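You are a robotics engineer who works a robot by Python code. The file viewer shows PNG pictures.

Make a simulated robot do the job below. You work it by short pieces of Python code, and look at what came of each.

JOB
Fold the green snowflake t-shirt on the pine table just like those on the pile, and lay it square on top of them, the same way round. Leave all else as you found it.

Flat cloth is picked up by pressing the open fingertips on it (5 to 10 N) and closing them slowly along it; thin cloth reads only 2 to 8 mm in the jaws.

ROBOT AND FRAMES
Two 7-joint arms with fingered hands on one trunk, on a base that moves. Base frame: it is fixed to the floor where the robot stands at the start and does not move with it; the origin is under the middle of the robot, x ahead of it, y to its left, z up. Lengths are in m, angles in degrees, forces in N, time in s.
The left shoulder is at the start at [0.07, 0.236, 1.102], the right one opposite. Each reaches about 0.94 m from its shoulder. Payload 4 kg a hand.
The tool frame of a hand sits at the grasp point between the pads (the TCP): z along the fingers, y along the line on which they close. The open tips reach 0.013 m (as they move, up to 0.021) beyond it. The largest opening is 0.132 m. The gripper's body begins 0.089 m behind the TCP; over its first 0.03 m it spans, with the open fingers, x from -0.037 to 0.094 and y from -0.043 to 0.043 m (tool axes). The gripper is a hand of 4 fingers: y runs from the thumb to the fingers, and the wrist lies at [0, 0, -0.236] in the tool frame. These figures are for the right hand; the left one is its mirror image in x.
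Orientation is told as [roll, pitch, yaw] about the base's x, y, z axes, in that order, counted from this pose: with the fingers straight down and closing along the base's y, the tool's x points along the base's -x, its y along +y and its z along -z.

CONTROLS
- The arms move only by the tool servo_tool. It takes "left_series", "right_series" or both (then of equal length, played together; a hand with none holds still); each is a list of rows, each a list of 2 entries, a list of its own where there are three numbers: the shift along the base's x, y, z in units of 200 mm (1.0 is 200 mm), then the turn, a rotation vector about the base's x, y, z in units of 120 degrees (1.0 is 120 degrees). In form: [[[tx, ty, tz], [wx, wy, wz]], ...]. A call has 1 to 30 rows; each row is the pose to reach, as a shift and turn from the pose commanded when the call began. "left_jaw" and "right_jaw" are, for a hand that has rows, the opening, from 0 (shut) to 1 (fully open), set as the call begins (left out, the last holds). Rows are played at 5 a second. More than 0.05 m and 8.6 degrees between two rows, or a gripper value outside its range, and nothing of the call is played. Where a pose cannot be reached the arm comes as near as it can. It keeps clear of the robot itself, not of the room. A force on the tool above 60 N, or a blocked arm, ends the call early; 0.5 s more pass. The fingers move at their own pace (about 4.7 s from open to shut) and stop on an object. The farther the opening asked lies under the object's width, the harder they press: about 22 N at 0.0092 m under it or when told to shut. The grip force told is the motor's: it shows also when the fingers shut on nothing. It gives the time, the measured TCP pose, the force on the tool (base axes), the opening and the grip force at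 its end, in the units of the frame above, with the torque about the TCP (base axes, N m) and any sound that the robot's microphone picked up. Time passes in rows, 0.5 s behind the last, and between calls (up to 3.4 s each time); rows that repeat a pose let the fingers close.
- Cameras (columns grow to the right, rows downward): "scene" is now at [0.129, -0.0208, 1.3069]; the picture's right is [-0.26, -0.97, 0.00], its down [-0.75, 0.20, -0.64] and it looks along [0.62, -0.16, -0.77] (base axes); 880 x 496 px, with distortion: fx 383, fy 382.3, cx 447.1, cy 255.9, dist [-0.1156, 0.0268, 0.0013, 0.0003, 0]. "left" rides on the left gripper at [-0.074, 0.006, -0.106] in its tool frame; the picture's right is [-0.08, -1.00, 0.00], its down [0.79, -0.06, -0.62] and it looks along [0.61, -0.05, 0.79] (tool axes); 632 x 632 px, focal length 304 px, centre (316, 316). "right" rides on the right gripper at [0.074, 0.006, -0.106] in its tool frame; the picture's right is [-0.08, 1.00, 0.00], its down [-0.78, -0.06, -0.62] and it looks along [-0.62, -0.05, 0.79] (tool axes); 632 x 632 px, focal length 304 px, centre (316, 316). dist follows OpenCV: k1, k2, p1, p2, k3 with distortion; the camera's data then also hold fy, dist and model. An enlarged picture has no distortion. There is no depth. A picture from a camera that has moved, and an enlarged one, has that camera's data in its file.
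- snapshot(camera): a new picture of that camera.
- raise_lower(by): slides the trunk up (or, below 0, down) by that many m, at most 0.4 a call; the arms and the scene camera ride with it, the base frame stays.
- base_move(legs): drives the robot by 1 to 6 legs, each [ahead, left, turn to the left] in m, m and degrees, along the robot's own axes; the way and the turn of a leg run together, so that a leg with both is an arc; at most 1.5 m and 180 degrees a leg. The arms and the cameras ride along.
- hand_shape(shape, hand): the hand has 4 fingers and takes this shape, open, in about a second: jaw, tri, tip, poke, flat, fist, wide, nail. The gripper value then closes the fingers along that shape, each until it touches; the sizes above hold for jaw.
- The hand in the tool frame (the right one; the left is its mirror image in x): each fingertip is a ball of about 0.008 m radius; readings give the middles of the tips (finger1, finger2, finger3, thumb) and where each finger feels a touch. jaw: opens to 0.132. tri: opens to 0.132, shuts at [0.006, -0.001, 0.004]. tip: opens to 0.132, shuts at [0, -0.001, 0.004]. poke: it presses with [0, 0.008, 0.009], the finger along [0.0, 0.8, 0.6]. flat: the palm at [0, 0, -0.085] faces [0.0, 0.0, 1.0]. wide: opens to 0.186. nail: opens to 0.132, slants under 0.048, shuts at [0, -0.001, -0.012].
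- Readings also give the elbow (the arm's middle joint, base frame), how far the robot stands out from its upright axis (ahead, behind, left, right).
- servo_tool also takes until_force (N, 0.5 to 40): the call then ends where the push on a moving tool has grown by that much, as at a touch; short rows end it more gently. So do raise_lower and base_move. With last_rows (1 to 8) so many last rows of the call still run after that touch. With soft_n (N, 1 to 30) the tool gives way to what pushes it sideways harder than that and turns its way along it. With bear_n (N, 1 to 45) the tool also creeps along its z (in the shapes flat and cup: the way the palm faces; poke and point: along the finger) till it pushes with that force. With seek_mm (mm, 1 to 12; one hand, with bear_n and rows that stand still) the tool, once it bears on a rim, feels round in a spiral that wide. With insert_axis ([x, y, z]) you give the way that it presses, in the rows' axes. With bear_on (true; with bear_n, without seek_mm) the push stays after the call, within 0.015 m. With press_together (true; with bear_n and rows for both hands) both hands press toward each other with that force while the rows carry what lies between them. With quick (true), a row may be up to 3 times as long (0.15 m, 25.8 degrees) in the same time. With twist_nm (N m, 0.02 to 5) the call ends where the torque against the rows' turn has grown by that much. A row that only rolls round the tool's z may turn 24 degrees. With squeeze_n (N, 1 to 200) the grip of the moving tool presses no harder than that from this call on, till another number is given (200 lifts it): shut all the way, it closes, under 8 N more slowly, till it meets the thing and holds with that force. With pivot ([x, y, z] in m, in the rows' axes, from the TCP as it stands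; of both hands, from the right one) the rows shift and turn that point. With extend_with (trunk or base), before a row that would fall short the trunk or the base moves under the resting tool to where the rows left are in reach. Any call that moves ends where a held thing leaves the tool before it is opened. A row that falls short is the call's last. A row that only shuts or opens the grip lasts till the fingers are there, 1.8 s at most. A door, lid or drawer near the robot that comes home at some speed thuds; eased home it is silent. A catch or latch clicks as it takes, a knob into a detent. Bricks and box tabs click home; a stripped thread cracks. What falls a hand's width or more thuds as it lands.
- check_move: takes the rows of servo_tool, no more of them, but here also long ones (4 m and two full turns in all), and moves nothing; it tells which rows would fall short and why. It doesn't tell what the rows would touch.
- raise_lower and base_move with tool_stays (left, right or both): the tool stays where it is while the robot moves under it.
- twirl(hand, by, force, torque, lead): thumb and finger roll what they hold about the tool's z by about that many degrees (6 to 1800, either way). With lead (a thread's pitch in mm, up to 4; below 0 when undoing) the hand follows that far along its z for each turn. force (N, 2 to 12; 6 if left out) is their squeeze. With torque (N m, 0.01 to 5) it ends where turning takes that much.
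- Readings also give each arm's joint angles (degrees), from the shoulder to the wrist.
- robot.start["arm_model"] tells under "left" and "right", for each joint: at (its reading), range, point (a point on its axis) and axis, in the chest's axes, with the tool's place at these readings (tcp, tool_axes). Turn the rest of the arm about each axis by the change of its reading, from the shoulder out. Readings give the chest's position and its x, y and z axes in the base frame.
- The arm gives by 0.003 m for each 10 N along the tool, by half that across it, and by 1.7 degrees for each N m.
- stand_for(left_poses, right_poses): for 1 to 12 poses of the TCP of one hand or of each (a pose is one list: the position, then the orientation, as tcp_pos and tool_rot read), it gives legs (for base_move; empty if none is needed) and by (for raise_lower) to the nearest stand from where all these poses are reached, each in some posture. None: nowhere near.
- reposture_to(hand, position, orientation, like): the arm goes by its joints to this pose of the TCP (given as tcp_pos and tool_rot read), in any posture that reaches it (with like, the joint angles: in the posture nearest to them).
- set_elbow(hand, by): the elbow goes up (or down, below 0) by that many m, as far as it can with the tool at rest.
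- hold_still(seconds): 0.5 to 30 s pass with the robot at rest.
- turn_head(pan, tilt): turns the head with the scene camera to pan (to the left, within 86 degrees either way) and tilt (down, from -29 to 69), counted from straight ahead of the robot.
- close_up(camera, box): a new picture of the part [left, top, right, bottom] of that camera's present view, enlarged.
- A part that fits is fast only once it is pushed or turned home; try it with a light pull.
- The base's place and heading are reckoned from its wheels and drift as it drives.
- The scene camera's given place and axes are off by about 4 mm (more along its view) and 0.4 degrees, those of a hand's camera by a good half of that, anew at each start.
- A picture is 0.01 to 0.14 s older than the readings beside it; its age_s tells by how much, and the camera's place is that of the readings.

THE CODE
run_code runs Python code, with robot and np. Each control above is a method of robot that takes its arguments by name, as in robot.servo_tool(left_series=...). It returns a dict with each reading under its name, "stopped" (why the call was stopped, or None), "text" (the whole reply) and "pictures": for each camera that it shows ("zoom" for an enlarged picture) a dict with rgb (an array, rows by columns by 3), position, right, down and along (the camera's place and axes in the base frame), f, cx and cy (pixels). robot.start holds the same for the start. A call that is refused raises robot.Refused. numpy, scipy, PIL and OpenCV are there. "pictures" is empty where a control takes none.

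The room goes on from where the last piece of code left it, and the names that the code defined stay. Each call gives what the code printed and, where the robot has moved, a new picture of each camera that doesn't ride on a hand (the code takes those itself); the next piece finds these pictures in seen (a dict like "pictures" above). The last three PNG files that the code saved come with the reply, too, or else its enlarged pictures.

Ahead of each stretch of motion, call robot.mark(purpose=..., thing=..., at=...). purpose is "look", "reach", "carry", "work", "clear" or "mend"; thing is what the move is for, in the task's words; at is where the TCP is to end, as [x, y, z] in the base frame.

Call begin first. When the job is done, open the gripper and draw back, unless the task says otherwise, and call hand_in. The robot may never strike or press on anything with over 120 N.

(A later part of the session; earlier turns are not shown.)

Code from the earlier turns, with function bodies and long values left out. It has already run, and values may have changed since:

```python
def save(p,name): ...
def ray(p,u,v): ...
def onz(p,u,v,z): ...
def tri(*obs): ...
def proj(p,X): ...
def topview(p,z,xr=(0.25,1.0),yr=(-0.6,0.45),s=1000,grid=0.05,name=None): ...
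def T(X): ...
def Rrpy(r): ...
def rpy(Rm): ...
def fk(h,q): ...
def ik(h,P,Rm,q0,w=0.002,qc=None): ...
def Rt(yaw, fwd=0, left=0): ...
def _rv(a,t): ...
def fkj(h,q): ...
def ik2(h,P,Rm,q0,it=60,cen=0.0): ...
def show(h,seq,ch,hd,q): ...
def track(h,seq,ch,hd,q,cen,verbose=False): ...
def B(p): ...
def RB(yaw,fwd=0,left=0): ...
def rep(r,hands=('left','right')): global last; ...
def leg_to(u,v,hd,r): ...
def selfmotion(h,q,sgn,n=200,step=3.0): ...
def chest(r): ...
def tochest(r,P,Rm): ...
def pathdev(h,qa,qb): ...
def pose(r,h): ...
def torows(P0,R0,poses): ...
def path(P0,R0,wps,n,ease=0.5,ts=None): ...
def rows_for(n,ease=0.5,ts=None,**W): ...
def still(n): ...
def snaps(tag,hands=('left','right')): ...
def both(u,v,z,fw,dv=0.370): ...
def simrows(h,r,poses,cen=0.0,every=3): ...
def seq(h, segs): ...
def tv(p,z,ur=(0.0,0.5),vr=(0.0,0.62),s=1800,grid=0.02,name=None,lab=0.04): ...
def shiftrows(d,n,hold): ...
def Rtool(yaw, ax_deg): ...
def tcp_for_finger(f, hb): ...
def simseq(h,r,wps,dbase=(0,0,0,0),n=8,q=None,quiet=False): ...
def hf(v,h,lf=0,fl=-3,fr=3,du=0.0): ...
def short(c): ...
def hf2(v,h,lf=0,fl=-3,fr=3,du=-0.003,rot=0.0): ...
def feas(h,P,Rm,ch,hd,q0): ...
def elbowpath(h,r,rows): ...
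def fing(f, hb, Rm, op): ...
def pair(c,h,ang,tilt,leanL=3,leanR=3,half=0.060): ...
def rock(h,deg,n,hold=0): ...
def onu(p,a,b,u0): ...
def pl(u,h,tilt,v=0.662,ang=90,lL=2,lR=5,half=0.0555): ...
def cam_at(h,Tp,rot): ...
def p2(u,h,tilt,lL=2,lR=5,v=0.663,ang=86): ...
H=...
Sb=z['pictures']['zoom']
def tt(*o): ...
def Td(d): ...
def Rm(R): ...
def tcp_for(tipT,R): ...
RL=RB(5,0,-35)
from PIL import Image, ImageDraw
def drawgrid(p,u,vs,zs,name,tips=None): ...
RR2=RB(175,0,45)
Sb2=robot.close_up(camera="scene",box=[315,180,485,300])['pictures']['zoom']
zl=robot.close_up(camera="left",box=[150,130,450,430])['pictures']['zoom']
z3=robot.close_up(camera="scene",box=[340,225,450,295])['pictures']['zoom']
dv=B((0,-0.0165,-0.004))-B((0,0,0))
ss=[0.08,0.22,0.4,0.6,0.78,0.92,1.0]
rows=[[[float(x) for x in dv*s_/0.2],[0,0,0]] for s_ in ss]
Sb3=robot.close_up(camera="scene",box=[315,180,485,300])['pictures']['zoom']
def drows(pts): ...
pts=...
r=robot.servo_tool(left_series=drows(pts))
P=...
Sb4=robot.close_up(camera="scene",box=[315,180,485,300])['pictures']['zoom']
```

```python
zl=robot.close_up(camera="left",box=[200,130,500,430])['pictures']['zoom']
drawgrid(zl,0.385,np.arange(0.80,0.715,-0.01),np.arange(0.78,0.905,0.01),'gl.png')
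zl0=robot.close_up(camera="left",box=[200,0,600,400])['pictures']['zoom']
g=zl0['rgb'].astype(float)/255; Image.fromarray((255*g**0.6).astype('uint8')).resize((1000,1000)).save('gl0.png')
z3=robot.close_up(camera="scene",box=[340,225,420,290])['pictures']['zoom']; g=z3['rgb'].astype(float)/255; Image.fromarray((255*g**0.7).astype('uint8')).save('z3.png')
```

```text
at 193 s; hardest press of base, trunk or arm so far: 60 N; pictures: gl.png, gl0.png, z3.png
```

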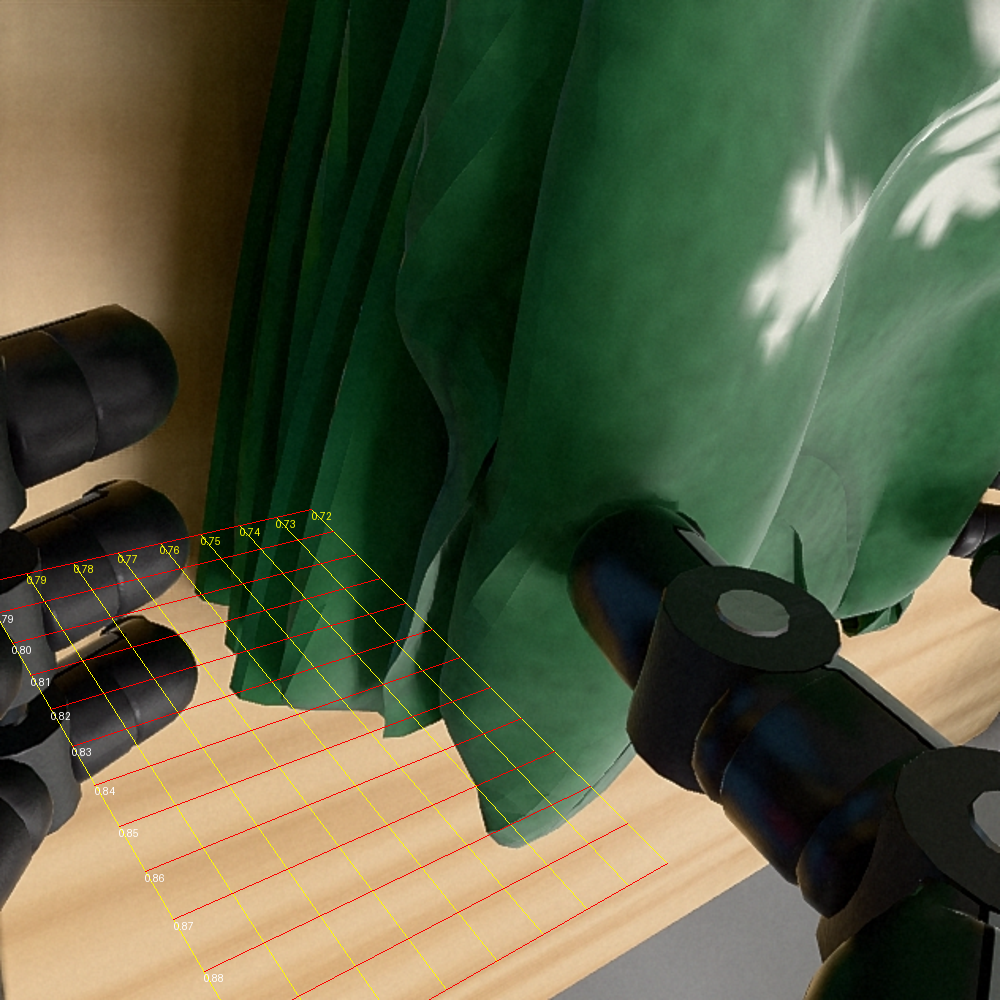

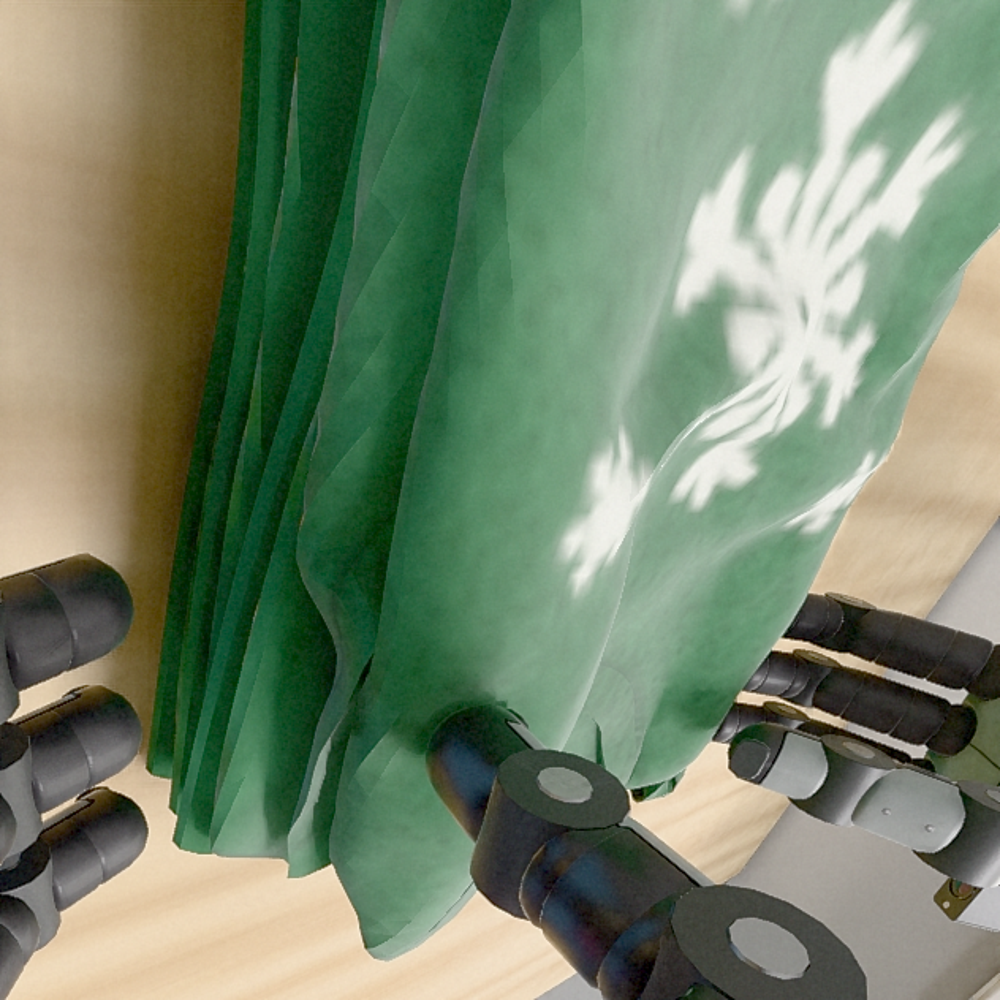

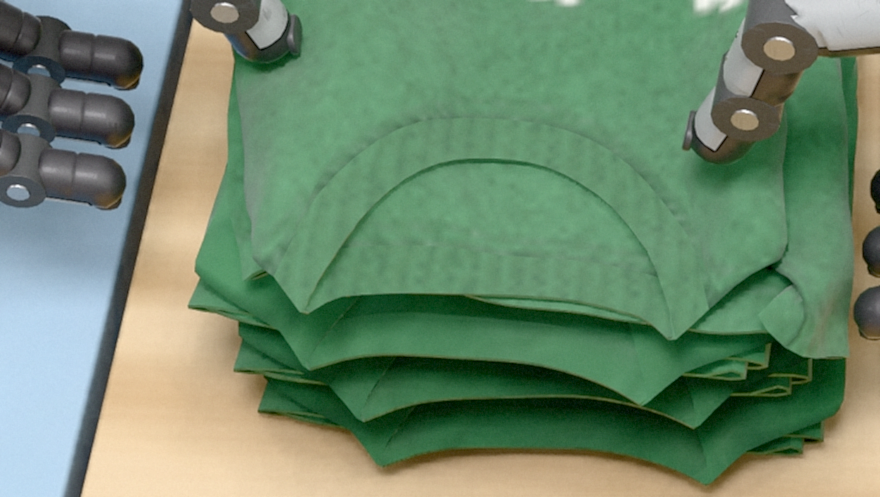

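```python
w=[(tcp_for((0.440,0.795,0.875),RL),RL),(tcp_for((0.430,0.775,0.900),RL),RL),(tcp_for((0.420,0.735,0.906),RL),RL),(tcp_for((0.418,0.720,0.897),RL),RL)]
kw=rows_for(7,left=w)
c=robot.check_move(**kw); print(c['text'][:60])
robot.mark(purpose="work",thing="pat the left shoulder of the folded t-shirt flat",at=[float(x) for x in tcp_for((0.418,0.720,0.862),RL)])
r=robot.servo_tool(**kw); last=r
rep(r,['left'])
r=robot.servo_tool(left_series=drows([(0,0,-0.005*i) for i in range(1,8)]),until_force=4); last=r
rep(r,['left','right'])
P,R_=pose(r,'left'); print([np.round(T(P+Rm(R_)@np.array(t)),3) for t in r['left_fingertips']])
snaps('k6')
Sb5=robot.close_up(camera="scene",box=[315,180,485,300])['pictures']['zoom']; save(Sb5,'zz.png')
```

```text
every row is in reach
left fingertips at the last pose, as n
t 195.7 stopped None base [0.1933, 0.0131, 24.0] chest z 1.3522
  left T [0.4211 0.6961 0.9206] rot [-34.8, 2.6, 17.6] F [-0.3, 0.2, 0.2] w 0.049 g 0.1 
     q [88.8, 21.1, -126.2, 61.9, -29.6, 41.5, -126.7] elbow [0.1438 0.9124 1.3269]
t 197.9 stopped stopped in row 7 (left hand): the force on the tool changed by as much as was asked; the commanded pose now lies on the row's line, as far along as the tool got base [0.1933, 0.0131, 24.0] chest z 1.3522
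  left T [0.4216 0.6957 0.8888] rot [-34.7, 2.5, 17.5] F [-0.3, -0.2, 3.3] w 0.0478 g 0.0 
     q [84.9, 18.9, -127.1, 57.0, -27.6, 42.1, -127.8] elbow [0.1481 0.9003 1.3042]
  right T [0.4192 0.572  0.8644] rot [-44.7, -3.7, -170.2] F [1.5, 1.2, -1.9] w 0.0498 g 0.0 
     q [73.3, 32.3, -111.7, 74.2, -19.5, 20.2, -116.4] elbow [0.2395 0.1842 1.2531]
[array([0.442, 0.721, 0.865]), array([0.418, 0.719, 0.865]), array([0.396, 0.718, 0.866]), array([0.424, 0.666, 0.905])]
at 198 s; hardest press of base, trunk or arm so far: 60 N; pictures: scene, k6.png, zz.png
```

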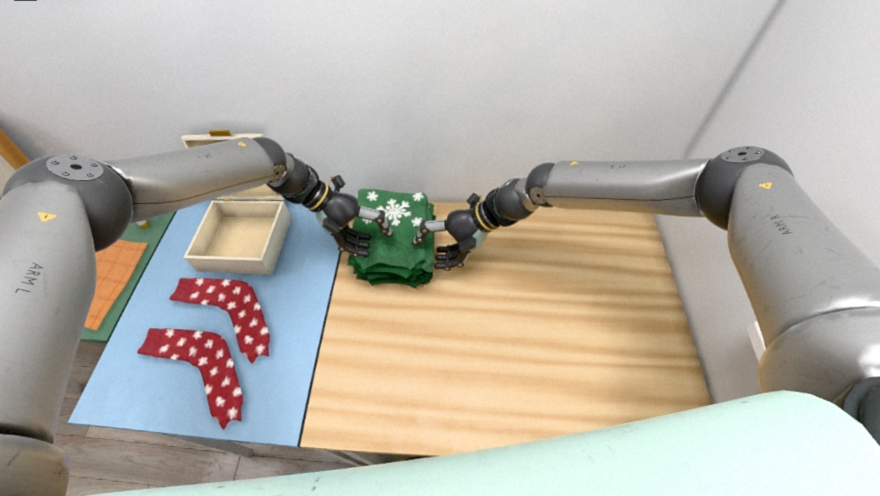

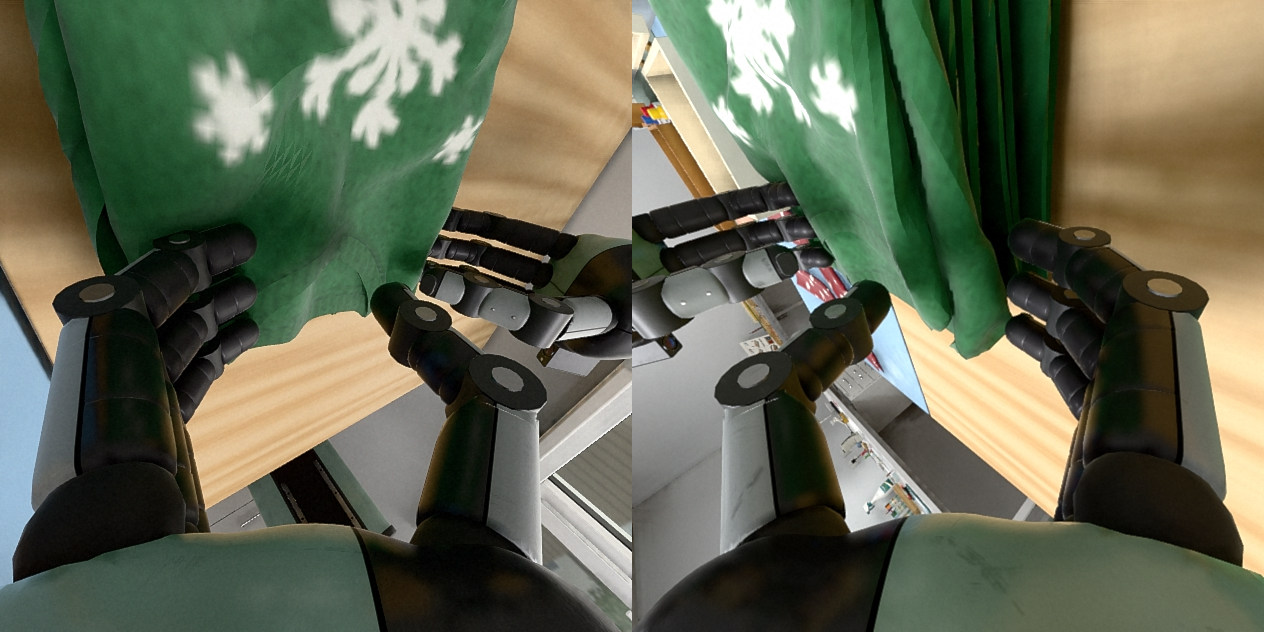

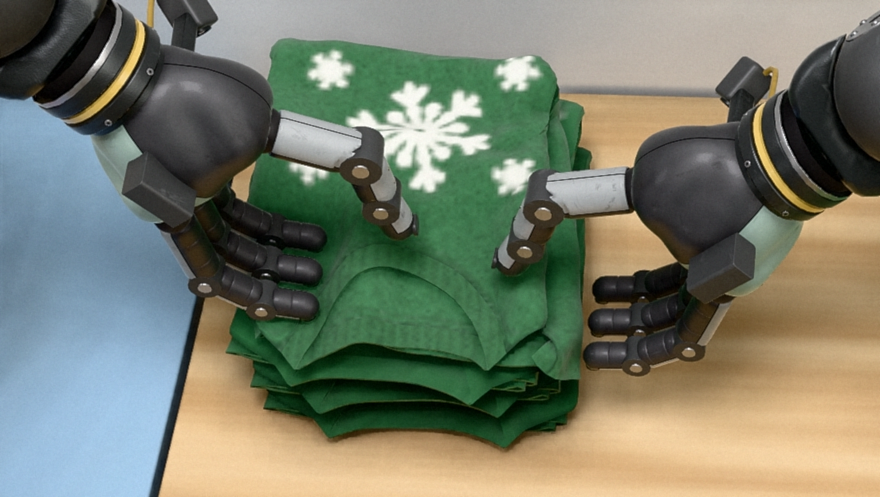

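```python
RL3=RB(3,18,-35); M=Rm(RL3); print('x',np.round(Td(M[:,0]),2),'y',np.round(Td(M[:,1]),2),'z',np.round(Td(M[:,2]),2))
RLa=RB(4,8,-35)
Pe=tcp_for((0.532,0.795,0.858),RL3)
for nm,t in [('cam',(-0.074,0.006,-0.106)),('camfar',(-0.097,0.006,-0.10)),('wrist',(0,0,-0.236)),('thumb',(0,-0.035,0.004)),('f1',(-0.023,0.033,0.005)),('f3',(0.023,0.033,0.005))]:
    print(nm,np.round(T(Pe+M@np.array(t)),3))
w=[(tcp_for((0.419,0.721,0.895),RL),RL),(tcp_for((0.45,0.755,0.907),RL),RL),(tcp_for((0.50,0.79,0.89),RLa),RLa),(Pe,RL3)]
kw=rows_for(11,left=w)
c=robot.check_move(**kw); print(c['text'][:300])
e,q=elbowpath('left',r,kw['left_series']); print(np.round(np.array(e)[::3],3),np.round(q,0) if np.ndim(q)==1 else np.round(np.array(q)[-1],0))
```

```text
x [-0.95 -0.22 -0.22] y [-0.05  0.81 -0.59] z [ 0.31 -0.55 -0.78]
cam [0.569 0.85  0.977]
camfar [0.593 0.852 0.977]
wrist [0.459 0.9   1.065]
thumb [0.535 0.741 0.899]
f1 [0.554 0.8   0.863]
f3 [0.51  0.79  0.853]
every row is in reach
left fingertips at the last pose, as now bent (base frame): [[0.85, 0.474, 0.863], [0.83, 0.464, 0.856], [0.81, 0.454, 0.851], [0.845, 0.413, 0.897]]
[[0.148 0.906 1.314]
 [0.156 0.89  1.317]
 [0.158 0.872 1.282]
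 [0.152 0.87  1.255]] [  75.   14. -125.   28.  -16.   46. -131.]
at 198 s; hardest press of base, trunk or arm so far: 60 N; pictures: scene
```

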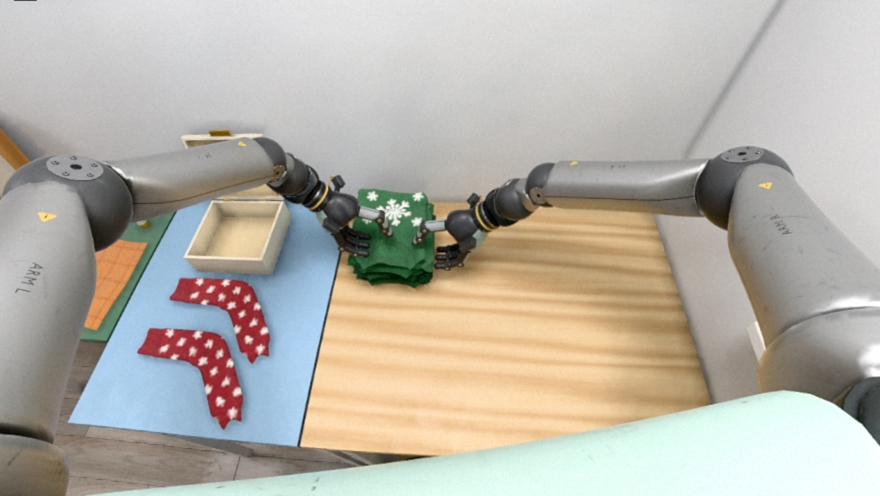

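```python
RL3=RB(-11,20,-35); M=Rm(RL3); RLa=RB(-3,10,-35)
Pe=tcp_for((0.530,0.795,0.858),RL3)
for nm,t in [('cam',(-0.074,0.006,-0.106)),('camfar',(-0.097,0.006,-0.10)),('wrist',(0,0,-0.236)),('thumb',(0,-0.035,0.004)),('f1',(-0.023,0.033,0.005)),('f3',(0.023,0.033,0.005))]:
    print(nm,np.round(T(Pe+M@np.array(t)),3))
w=[(tcp_for((0.419,0.721,0.895),RL),RL),(tcp_for((0.45,0.755,0.907),RL),RL),(tcp_for((0.50,0.79,0.89),RLa),RLa),(Pe,RL3)]
kw=rows_for(11,left=w)
c=robot.check_move(**kw); print(c['text'][:60])
if c['text'].startswith('every row') and T(Pe+M@np.array((-0.097,0.006,-0.10)))[0]<0.598:
    robot.mark(purpose="reach",thing="left side of the folded t-shirt's fold",at=[float(x) for x in Pe])
    r=robot.servo_tool(**kw); last=r
    rep(r,['left'])
    P,R_=pose(r,'left'); print([np.round(T(P+Rm(R_)@np.array(t)),3) for t in r['left_fingertips']])
    snaps('k7')
    Sb6=robot.close_up(camera="scene",box=[315,180,485,300])['pictures']['zoom']; save(Sb6,'zz.png')
    tv(Sb6,0.86,ur=(0.30,0.62),vr=(0.50,0.82),s=2500,name='tv1.png')
```

```text
cam [0.555 0.835 0.986]
camfar [0.579 0.832 0.99 ]
wrist [0.442 0.897 1.06 ]
thumb [0.517 0.738 0.893]
f1 [0.551 0.796 0.867]
f3 [0.509 0.794 0.849]
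every row is in reach
left fingertips at the last pose, as n
t 201.4 stopped None base [0.1933, 0.0131, 24.0] chest z 1.3522
  left T [0.5214 0.7701 0.8781] rot [-33.4, -22.3, 15.7] F [-0.3, 0.4, 0.5] w 0.0483 g 0.1 
     q [78.4, 18.8, -127.6, 40.9, -10.6, 38.4, -140.1] elbow [0.1406 0.898  1.266 ]
[array([0.551, 0.796, 0.865]), array([0.529, 0.794, 0.856]), array([0.508, 0.794, 0.848]), array([0.516, 0.739, 0.893])]
at 201 s; hardest press of base, trunk or arm so far: 60 N; pictures: scene, k7.png, zz.png, tv1.png
```

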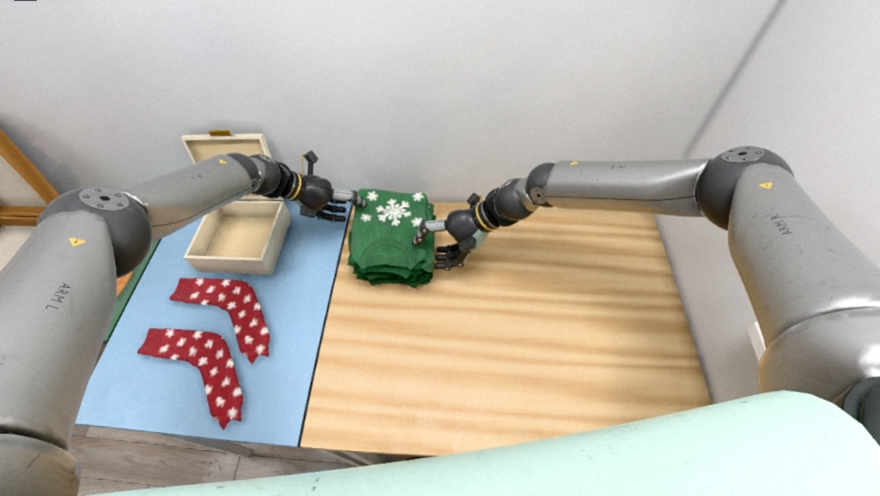

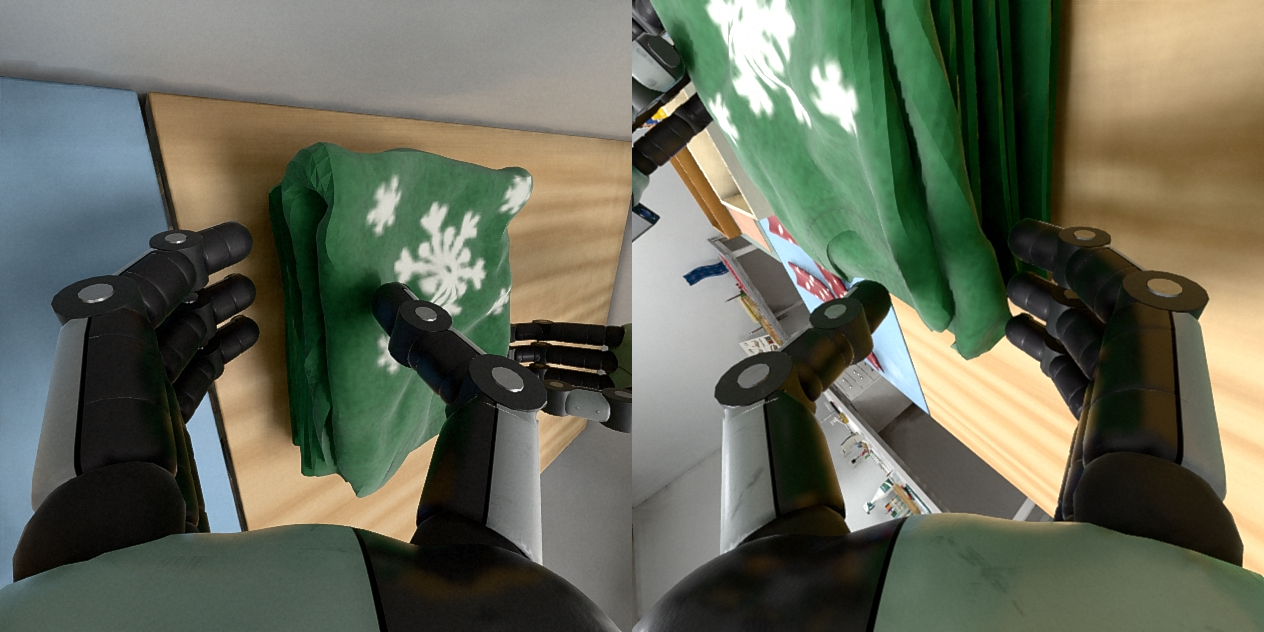

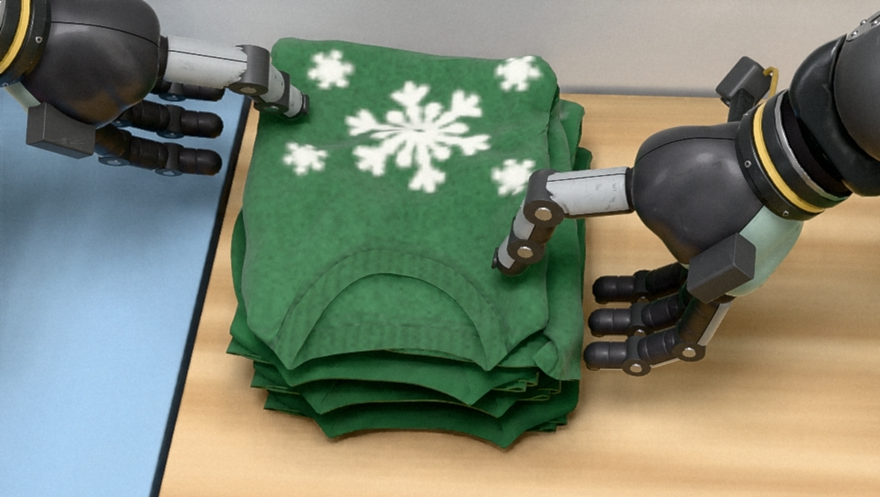

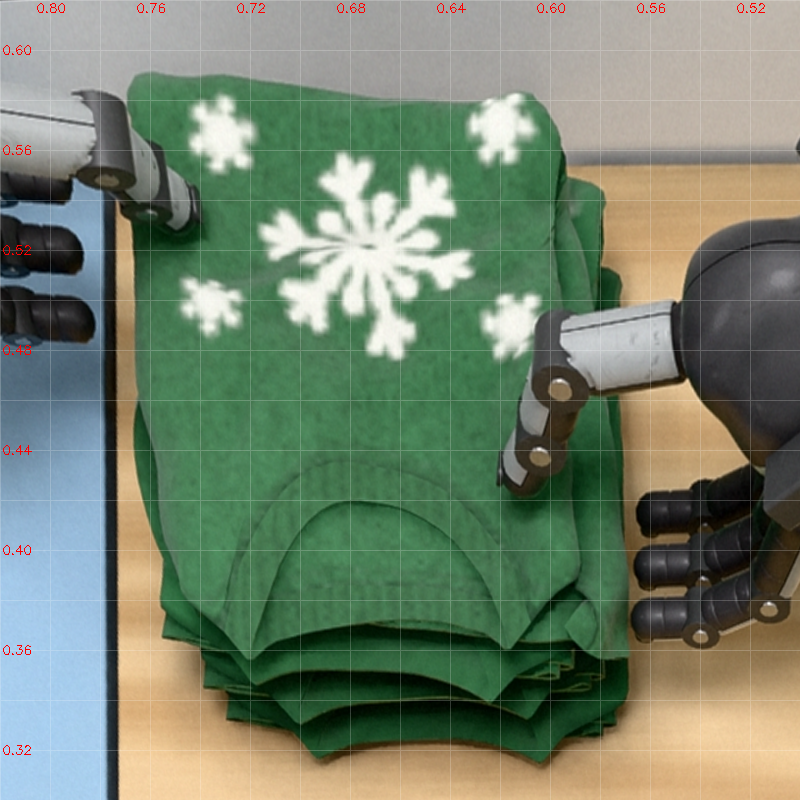

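```python
zl=robot.close_up(camera="left",box=[220,120,420,320])['pictures']['zoom']
g=dict(zl); g['rgb']=(255*(zl['rgb']/255.)**0.65).astype('uint8')
drawgrid(g,0.56,np.arange(0.80,0.725,-0.01),np.arange(0.78,0.895,0.01),'gl.png')
for nm,o in [('far flake L',((H['left'],384,205),(Sb6,331,70))),('far flake R',((H['left'],517,195),(Sb6,518,73))),('big',((H['left'],448,262),(Sb6,417,130))),('far-left corner',((H['left'],325,143),(Sb6,283,38))),('collar L',((H['left'],360,497),(Sb6,288,370)))]:
    x=tri(*o); print(nm,np.round(T(np.array(x[0])),4),x[1])
```

```text
far flake L [0.5497 0.7676 0.8046] [0.0572, 0.0572]
far flake R [0.9457 0.678  0.4504] [0.0023, 0.0023]
big [0.627  0.702  0.7323] [0.0019, 0.0019]
far-left corner [0.4774 0.8029 0.9082] [0.082, 0.082]
collar L [0.3828 0.708  0.9397] [0.0644, 0.0644]
at 201 s; hardest press of base, trunk or arm so far: 60 N; pictures: gl.png
```

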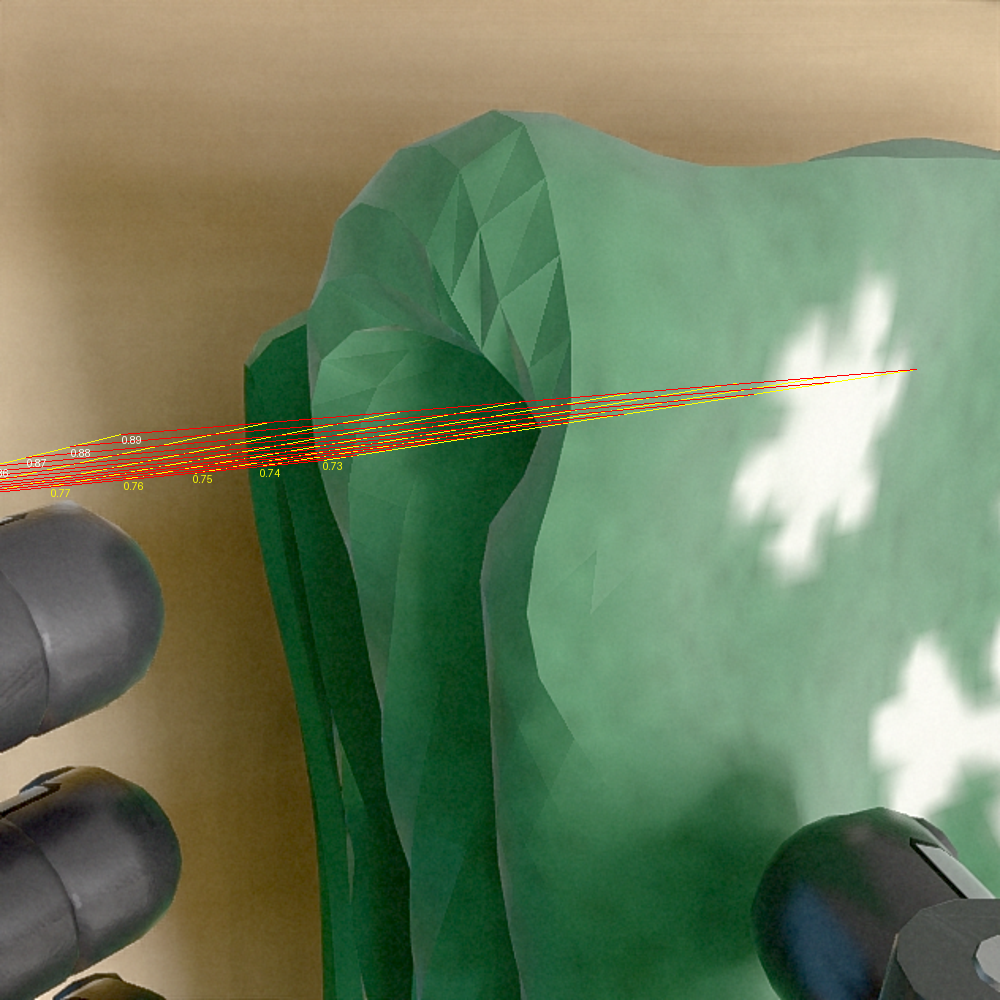

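```python
HL=robot.snapshot(camera="left")['pictures']['left']
print(T(np.array(H['left']['position'])),T(np.array(HL['position'])))
for nm,o in [('far flake L',((HL,384,205),(Sb6,331,70))),('far flake R',((HL,517,195),(Sb6,518,73))),('big',((HL,448,262),(Sb6,417,130))),('far-left corner',((HL,322,143),(Sb6,283,38))),('collar L',((HL,360,497),(Sb6,288,370)))]:
    x=tri(*o); print(nm,np.round(T(np.array(x[0])),4),x[1])
k=0.632
for nm,px,zs in [('top half edge u.55',(570,400),(0.865,0.87,0.875)),('top half edge',(530,620),(0.865,0.87,0.875)),('lower half edge',(312,400),(0.84,0.845,0.85)),('lower half edge',(385,720),(0.84,0.845,0.85)),('pile outer',(245,400),(0.80,0.815,0.83)),('pile outer',(310,750),(0.80,0.815,0.83)),('fold tip',(495,112),(0.86,0.865,0.87))]:
    print(nm,[np.round(T(onz(zl,px[0]*k,px[1]*k,z_)),3).tolist() for z_ in zs])
```

```text
[0.4    0.8938 1.0318] [0.5551 0.8353 0.9852]
far flake L [0.5554 0.7262 0.8732] [0.0016, 0.0016]
far flake R [0.5531 0.6161 0.879 ] [0.0016, 0.0016]
big [0.5178 0.6708 0.8683] [0.003, 0.003]
far-left corner [0.5806 0.7587 0.8727] [0.0021, 0.0021]
collar L [0.36   0.729  0.8489] [0.0057, 0.0057]
top half edge u.55 [[0.561, 0.748, 0.865], [0.561, 0.751, 0.87], [0.561, 0.755, 0.875]]
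top half edge [[0.542, 0.754, 0.865], [0.543, 0.758, 0.87], [0.543, 0.761, 0.875]]
lower half edge [[0.564, 0.761, 0.84], [0.564, 0.764, 0.845], [0.564, 0.766, 0.85]]
lower half edge [[0.532, 0.757, 0.84], [0.532, 0.76, 0.845], [0.533, 0.763, 0.85]]
pile outer [[0.567, 0.75, 0.8], [0.566, 0.757, 0.815], [0.565, 0.764, 0.83]]
pile outer [[0.523, 0.748, 0.8], [0.526, 0.755, 0.815], [0.528, 0.762, 0.83]]
fold tip [[0.586, 0.75, 0.86], [0.584, 0.753, 0.865], [0.583, 0.757, 0.87]]
at 201 s; hardest press of base, trunk or arm so far: 60 N; pictures: none, as the robot has not moved
```

```python
w=[(tcp_for((0.546,0.783,0.855),RL3),RL3),(tcp_for((0.548,0.770,0.855),RL3),RL3),(tcp_for((0.548,0.757,0.855),RL3),RL3)]
kw=rows_for(8,left=w)
robot.mark(purpose="work",thing="nudge the folded t-shirt square on the pile",at=[float(x) for x in w[-1][0]])
r=robot.servo_tool(until_force=6,**kw); last=r
rep(r,['left','right'])
P,R_=pose(r,'left'); print([np.round(T(P+Rm(R_)@np.array(t)),3) for t in r['left_fingertips']])
H=snaps('k8')
Sb7=robot.close_up(camera="scene",box=[315,180,485,300])['pictures']['zoom']; save(Sb7,'zz.png')
tv(Sb7,0.86,ur=(0.30,0.62),vr=(0.50,0.82),s=2500,name='tv1.png')
```

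```text
t 204.6 stopped None base [0.1933, 0.0131, 24.0] chest z 1.3524
  left T [0.5408 0.7316 0.8755] rot [-33.9, -22.7, 15.8] F [0.0, 0.9, 0.8] w 0.049 g 0.0 
     q [76.1, 12.4, -127.1, 33.5, -10.4, 39.6, -138.2] elbow [0.1511 0.8615 1.2518]
  right T [0.4194 0.572  0.8644] rot [-44.7, -3.7, -170.2] F [1.3, 1.2, -1.3] w 0.0498 g 0.0 
     q [73.3, 32.4, -111.7, 74.4, -19.5, 20.1, -116.4] elbow [0.2395 0.1831 1.253 ]
[array([0.57 , 0.758, 0.864]), array([0.549, 0.756, 0.853]), array([0.527, 0.756, 0.845]), array([0.536, 0.701, 0.89 ])]
at 205 s; hardest press of base, trunk or arm so far: 60 N; pictures: scene, k8.png, zz.png, tv1.png
```

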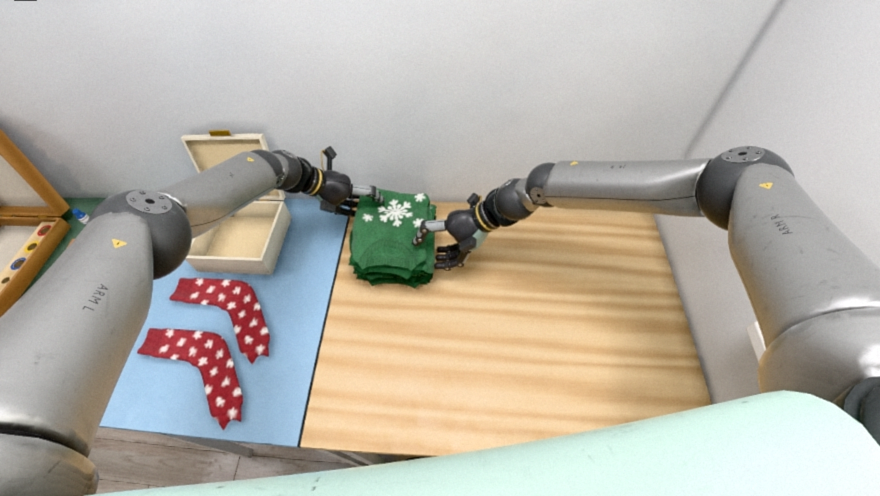

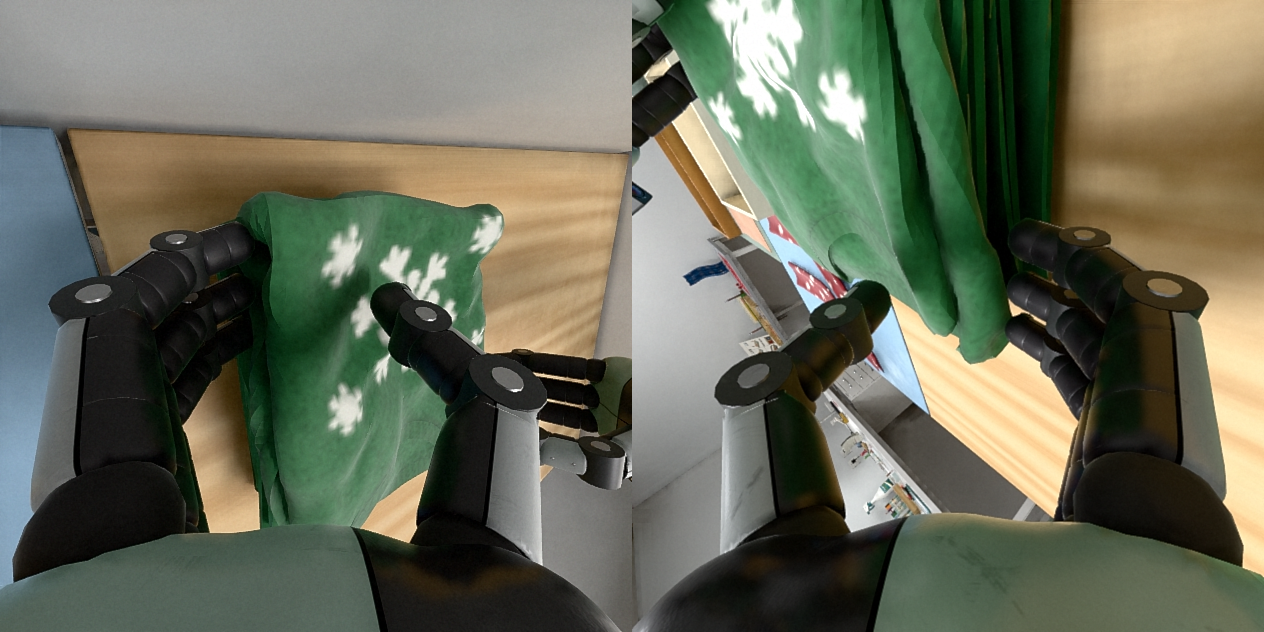

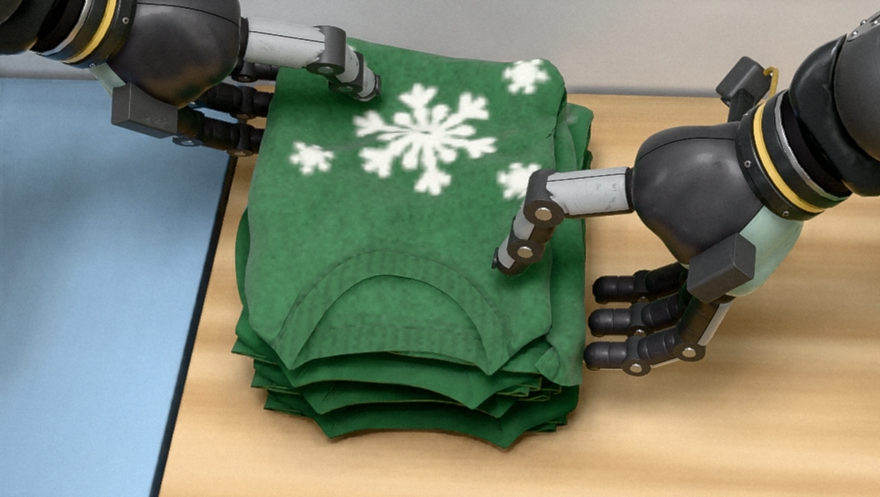

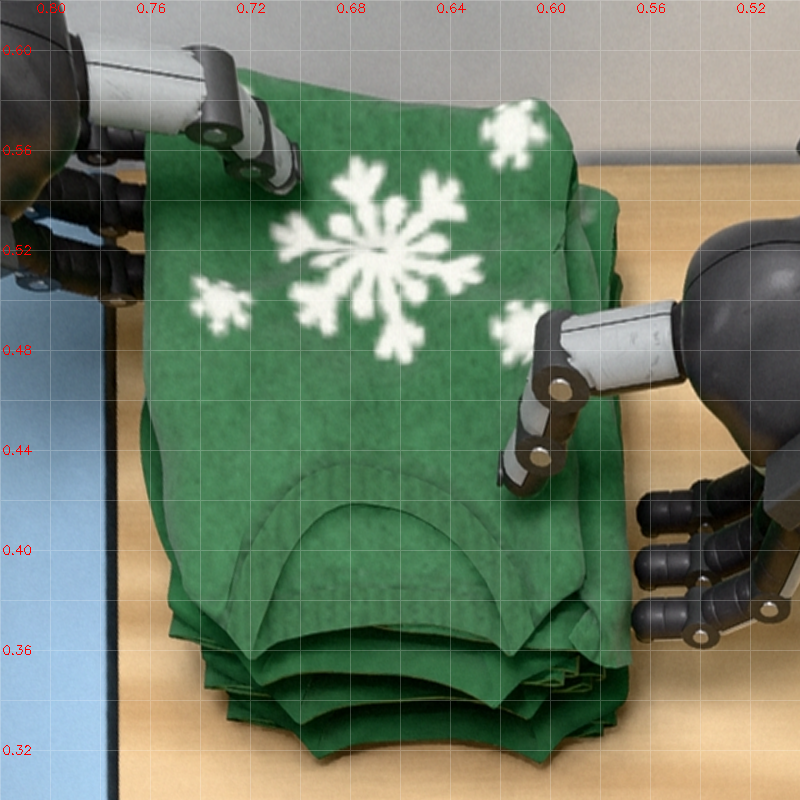

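```python
w=[(tcp_for((0.548,0.7505,0.857),RL3),RL3)]
robot.mark(purpose="work",thing="nudge the folded t-shirt square on the pile",at=[float(x) for x in w[-1][0]])
r=robot.servo_tool(**rows_for(3,left=w)); last=r
rep(r,['left','right'])
Sb8=robot.close_up(camera="scene",box=[315,180,485,300])['pictures']['zoom']; save(Sb8,'zz.png')
tv(Sb8,0.86,ur=(0.30,0.62),vr=(0.50,0.82),s=2500,name='tv1.png')
RLe=RB(10,8,-15); RRe=RB(165,5,20)
wl=[(tcp_for((0.546,0.785,0.859),RL3),RL3),(tcp_for((0.52,0.80,0.91),RL3),RL3),(B((0.42,0.80,0.99)),RLe),(B((0.33,0.80,1.01)),RLe)]
wr=[(tcp_for((0.416,0.525,0.839),RR2),RR2),(tcp_for((0.41,0.51,0.885),RR2),RR2),(B((0.37,0.52,0.97)),RRe),(B((0.32,0.52,1.0)),RRe)]
kw=rows_for(14,left=wl,right=wr)
c=robot.check_move(**kw); print(c['text'][:60])
for h in ['left','right']:
    e,q=elbowpath(h,r,kw[h+'_series']); print(h,np.round(np.array(e)[::2],3),np.round(q,0) if np.ndim(q)==1 else np.round(np.array(q)[-1],0))
```

```text
t 205.7 stopped None base [0.1933, 0.0131, 24.0] chest z 1.3524
  left T [0.5391 0.7259 0.8779] rot [-33.3, -22.7, 15.6] F [-0.1, 0.6, 0.4] w 0.0486 g 0.1 
     q [77.2, 12.8, -127.2, 36.1, -11.1, 37.8, -138.1] elbow [0.1517 0.8643 1.258 ]
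  right T [0.4194 0.5719 0.8644] rot [-44.7, -3.7, -170.2] F [1.3, 1.2, -1.4] w 0.0498 g 0.1 
     q [73.3, 32.4, -111.7, 74.3, -19.5, 20.1, -116.4] elbow [0.2395 0.1831 1.253 ]
every row is in reach
left fingertips at the last pose, as n
left [[0.153 0.866 1.253]
 [0.144 0.906 1.283]
 [0.129 0.945 1.337]
 [0.124 0.951 1.375]
 [0.121 0.95  1.404]
 [0.103 0.968 1.426]
 [0.072 0.997 1.438]] [ 113.   41. -132.  102.  -43.   15. -118.]
right [[0.239 0.174 1.255]
 [0.234 0.152 1.268]
 [0.231 0.132 1.298]
 [0.236 0.135 1.323]
 [0.244 0.149 1.345]
 [0.249 0.161 1.364]
 [0.244 0.15  1.374]] [  97.   39. -110.  115.  -53.   -5.  -81.]
at 206 s; hardest press of base, trunk or arm so far: 60 N; pictures: scene, zz.png, tv1.png
```

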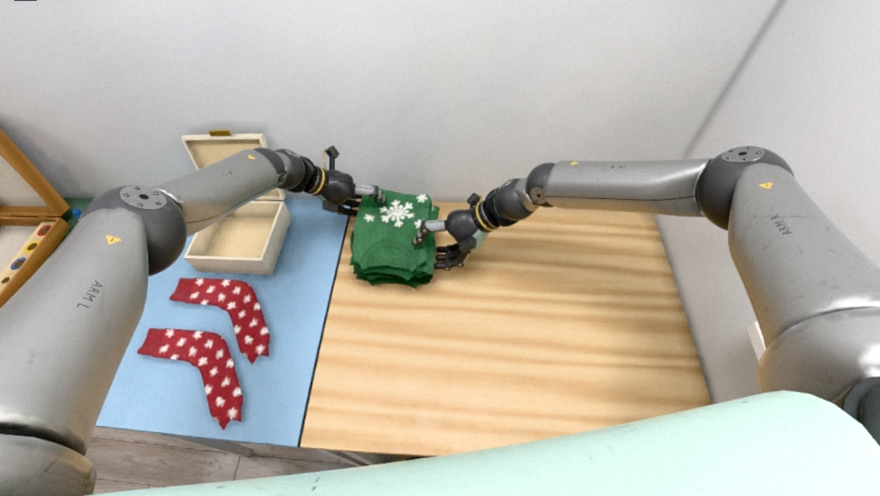

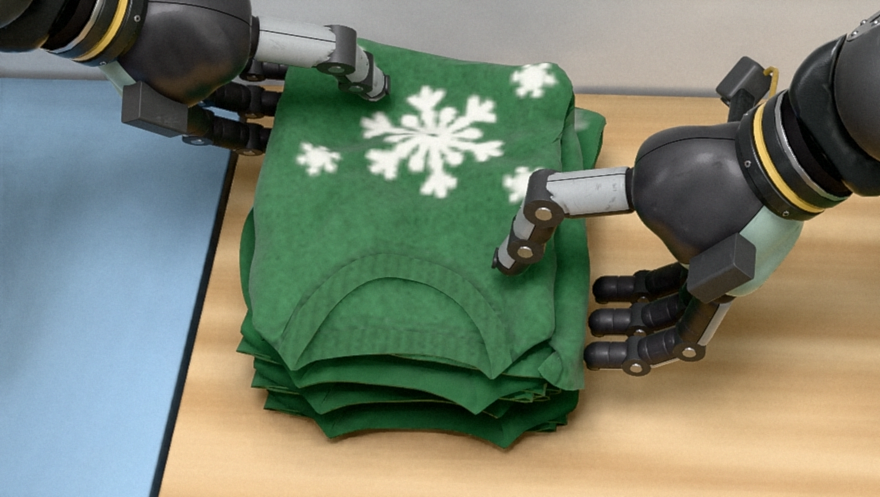

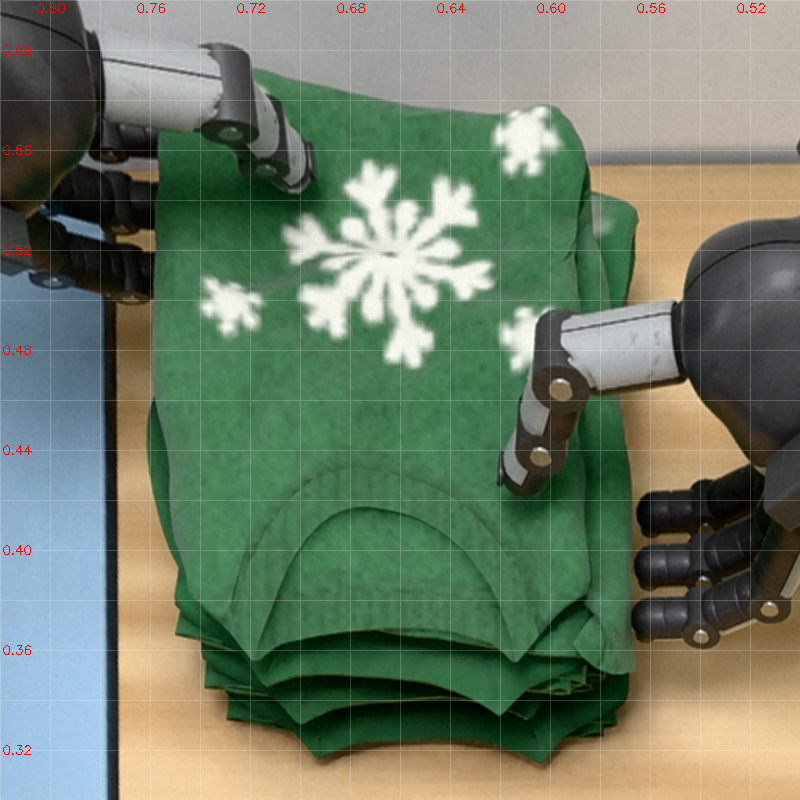

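```python
RRe=RB(160,8,0); RRm=RB(172,2,28)
wr=[(tcp_for((0.416,0.532,0.841),RR2),RR2),(tcp_for((0.41,0.518,0.895),RRm),RRm),(B((0.385,0.505,0.96)),RB(165,6,8)),(B((0.35,0.47,0.99)),RRe)]
wl=[(tcp_for((0.546,0.783,0.859),RL3),RL3),(tcp_for((0.52,0.797,0.91),RL3),RL3),(B((0.43,0.81,0.98)),RLe),(B((0.35,0.83,1.0)),RLe)]
kw=rows_for(14,left=wl,right=wr)
c=robot.check_move(**kw); print(c['text'][:60])
for h in ['left','right']:
    e,q=elbowpath(h,r,kw[h+'_series']); print(h,np.round(np.array(e)[::2],3),np.round(q,0) if np.ndim(q)==1 else np.round(np.array(q)[-1],0))
    print(np.round([Td(np.array(x[0])*0.2) for x in kw[h+'_series']],3).tolist())
```

```text
every row is in reach
left fingertips at the last pose, as n
left [[0.153 0.866 1.253]
 [0.145 0.904 1.282]
 [0.13  0.943 1.334]
 [0.127 0.947 1.368]
 [0.126 0.946 1.394]
 [0.11  0.961 1.416]
 [0.078 0.994 1.431]] [ 112.   40. -134.   95.  -42.   19. -122.]
[[0.001, 0.019, 0.0], [-0.002, 0.033, 0.002], [-0.012, 0.039, 0.023], [-0.026, 0.045, 0.052], [-0.038, 0.052, 0.064], [-0.05, 0.059, 0.074], [-0.062, 0.066, 0.081], [-0.075, 0.072, 0.088], [-0.089, 0.078, 0.094], [-0.106, 0.083, 0.101], [-0.127, 0.089, 0.108], [-0.15, 0.095, 0.114], [-0.172, 0.1, 0.118], [-0.189, 0.104, 0.122]]
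right [[0.238 0.171 1.256]
 [0.244 0.17  1.278]
 [0.254 0.182 1.312]
 [0.26  0.195 1.341]
 [0.263 0.207 1.367]
 [0.263 0.213 1.385]
 [0.261 0.211 1.398]] [ 101.   28. -114.  107.  -69.   -4.  -72.]
[[-0.0, -0.017, 0.002], [-0.001, -0.022, 0.007], [-0.002, -0.024, 0.016], [-0.003, -0.025, 0.03], [-0.004, -0.026, 0.044], [-0.007, -0.03, 0.057], [-0.012, -0.037, 0.068], [-0.019, -0.047, 0.078], [-0.027, -0.058, 0.087], [-0.036, -0.068, 0.097], [-0.045, -0.078, 0.106], [-0.054, -0.087, 0.114], [-0.062, -0.095, 0.12], [-0.069, -0.102, 0.126]]
at 206 s; hardest press of base, trunk or arm so far: 60 N; pictures: scene
```

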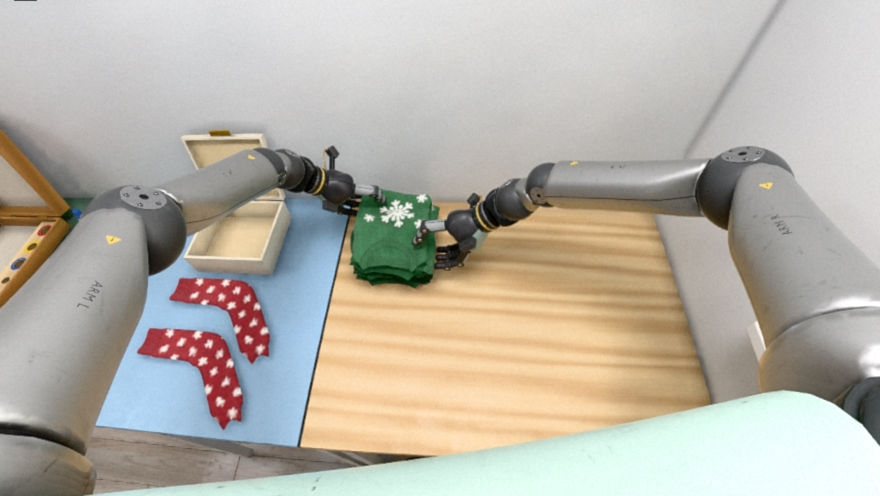

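```python
def soft(rows):
    a=rows[0]
    return [[[x*f for x in a[0]],[x*f for x in a[1]]] for f in (0.2,0.55)]+list(rows)
robot.mark(purpose="clear",thing="folded t-shirt on the pile",at=[float(x) for x in B((0.35,0.47,0.99))])
r=robot.servo_tool(left_series=soft(kw['left_series']),right_series=soft(kw['right_series']),left_jaw=1.0,right_jaw=1.0); last=r
rep(r,['left','right'])
snaps('k9')
Sb9=robot.close_up(camera="scene",box=[315,180,485,300])['pictures']['zoom']; save(Sb9,'zz.png')
tv(Sb9,0.86,ur=(0.30,0.62),vr=(0.50,0.82),s=2500,name='tv1.png')
```

```text
t 210.1 stopped None base [0.1933, 0.0131, 24.1] chest z 1.3514
  left T [0.3508 0.8302 0.9995] rot [-16.2, -4.8, 25.5] F [-0.1, 0.5, 0.1] w 0.132 g 0.2 
     q [105.8, 43.1, -124.1, 93.9, -49.9, 15.8, -126.1] elbow [0.0573 1.0146 1.4092]
  right T [0.3505 0.4702 0.9907] rot [-2.7, 7.4, 173.4] F [-0.2, 0.1, -0.2] w 0.1315 g 0.1 
     q [101.3, 28.5, -114.1, 106.9, -69.0, -4.0, -72.5] elbow [0.2575 0.2075 1.402 ]
at 210 s; hardest press of base, trunk or arm so far: 60 N; pictures: scene, k9.png, zz.png, tv1.png
```

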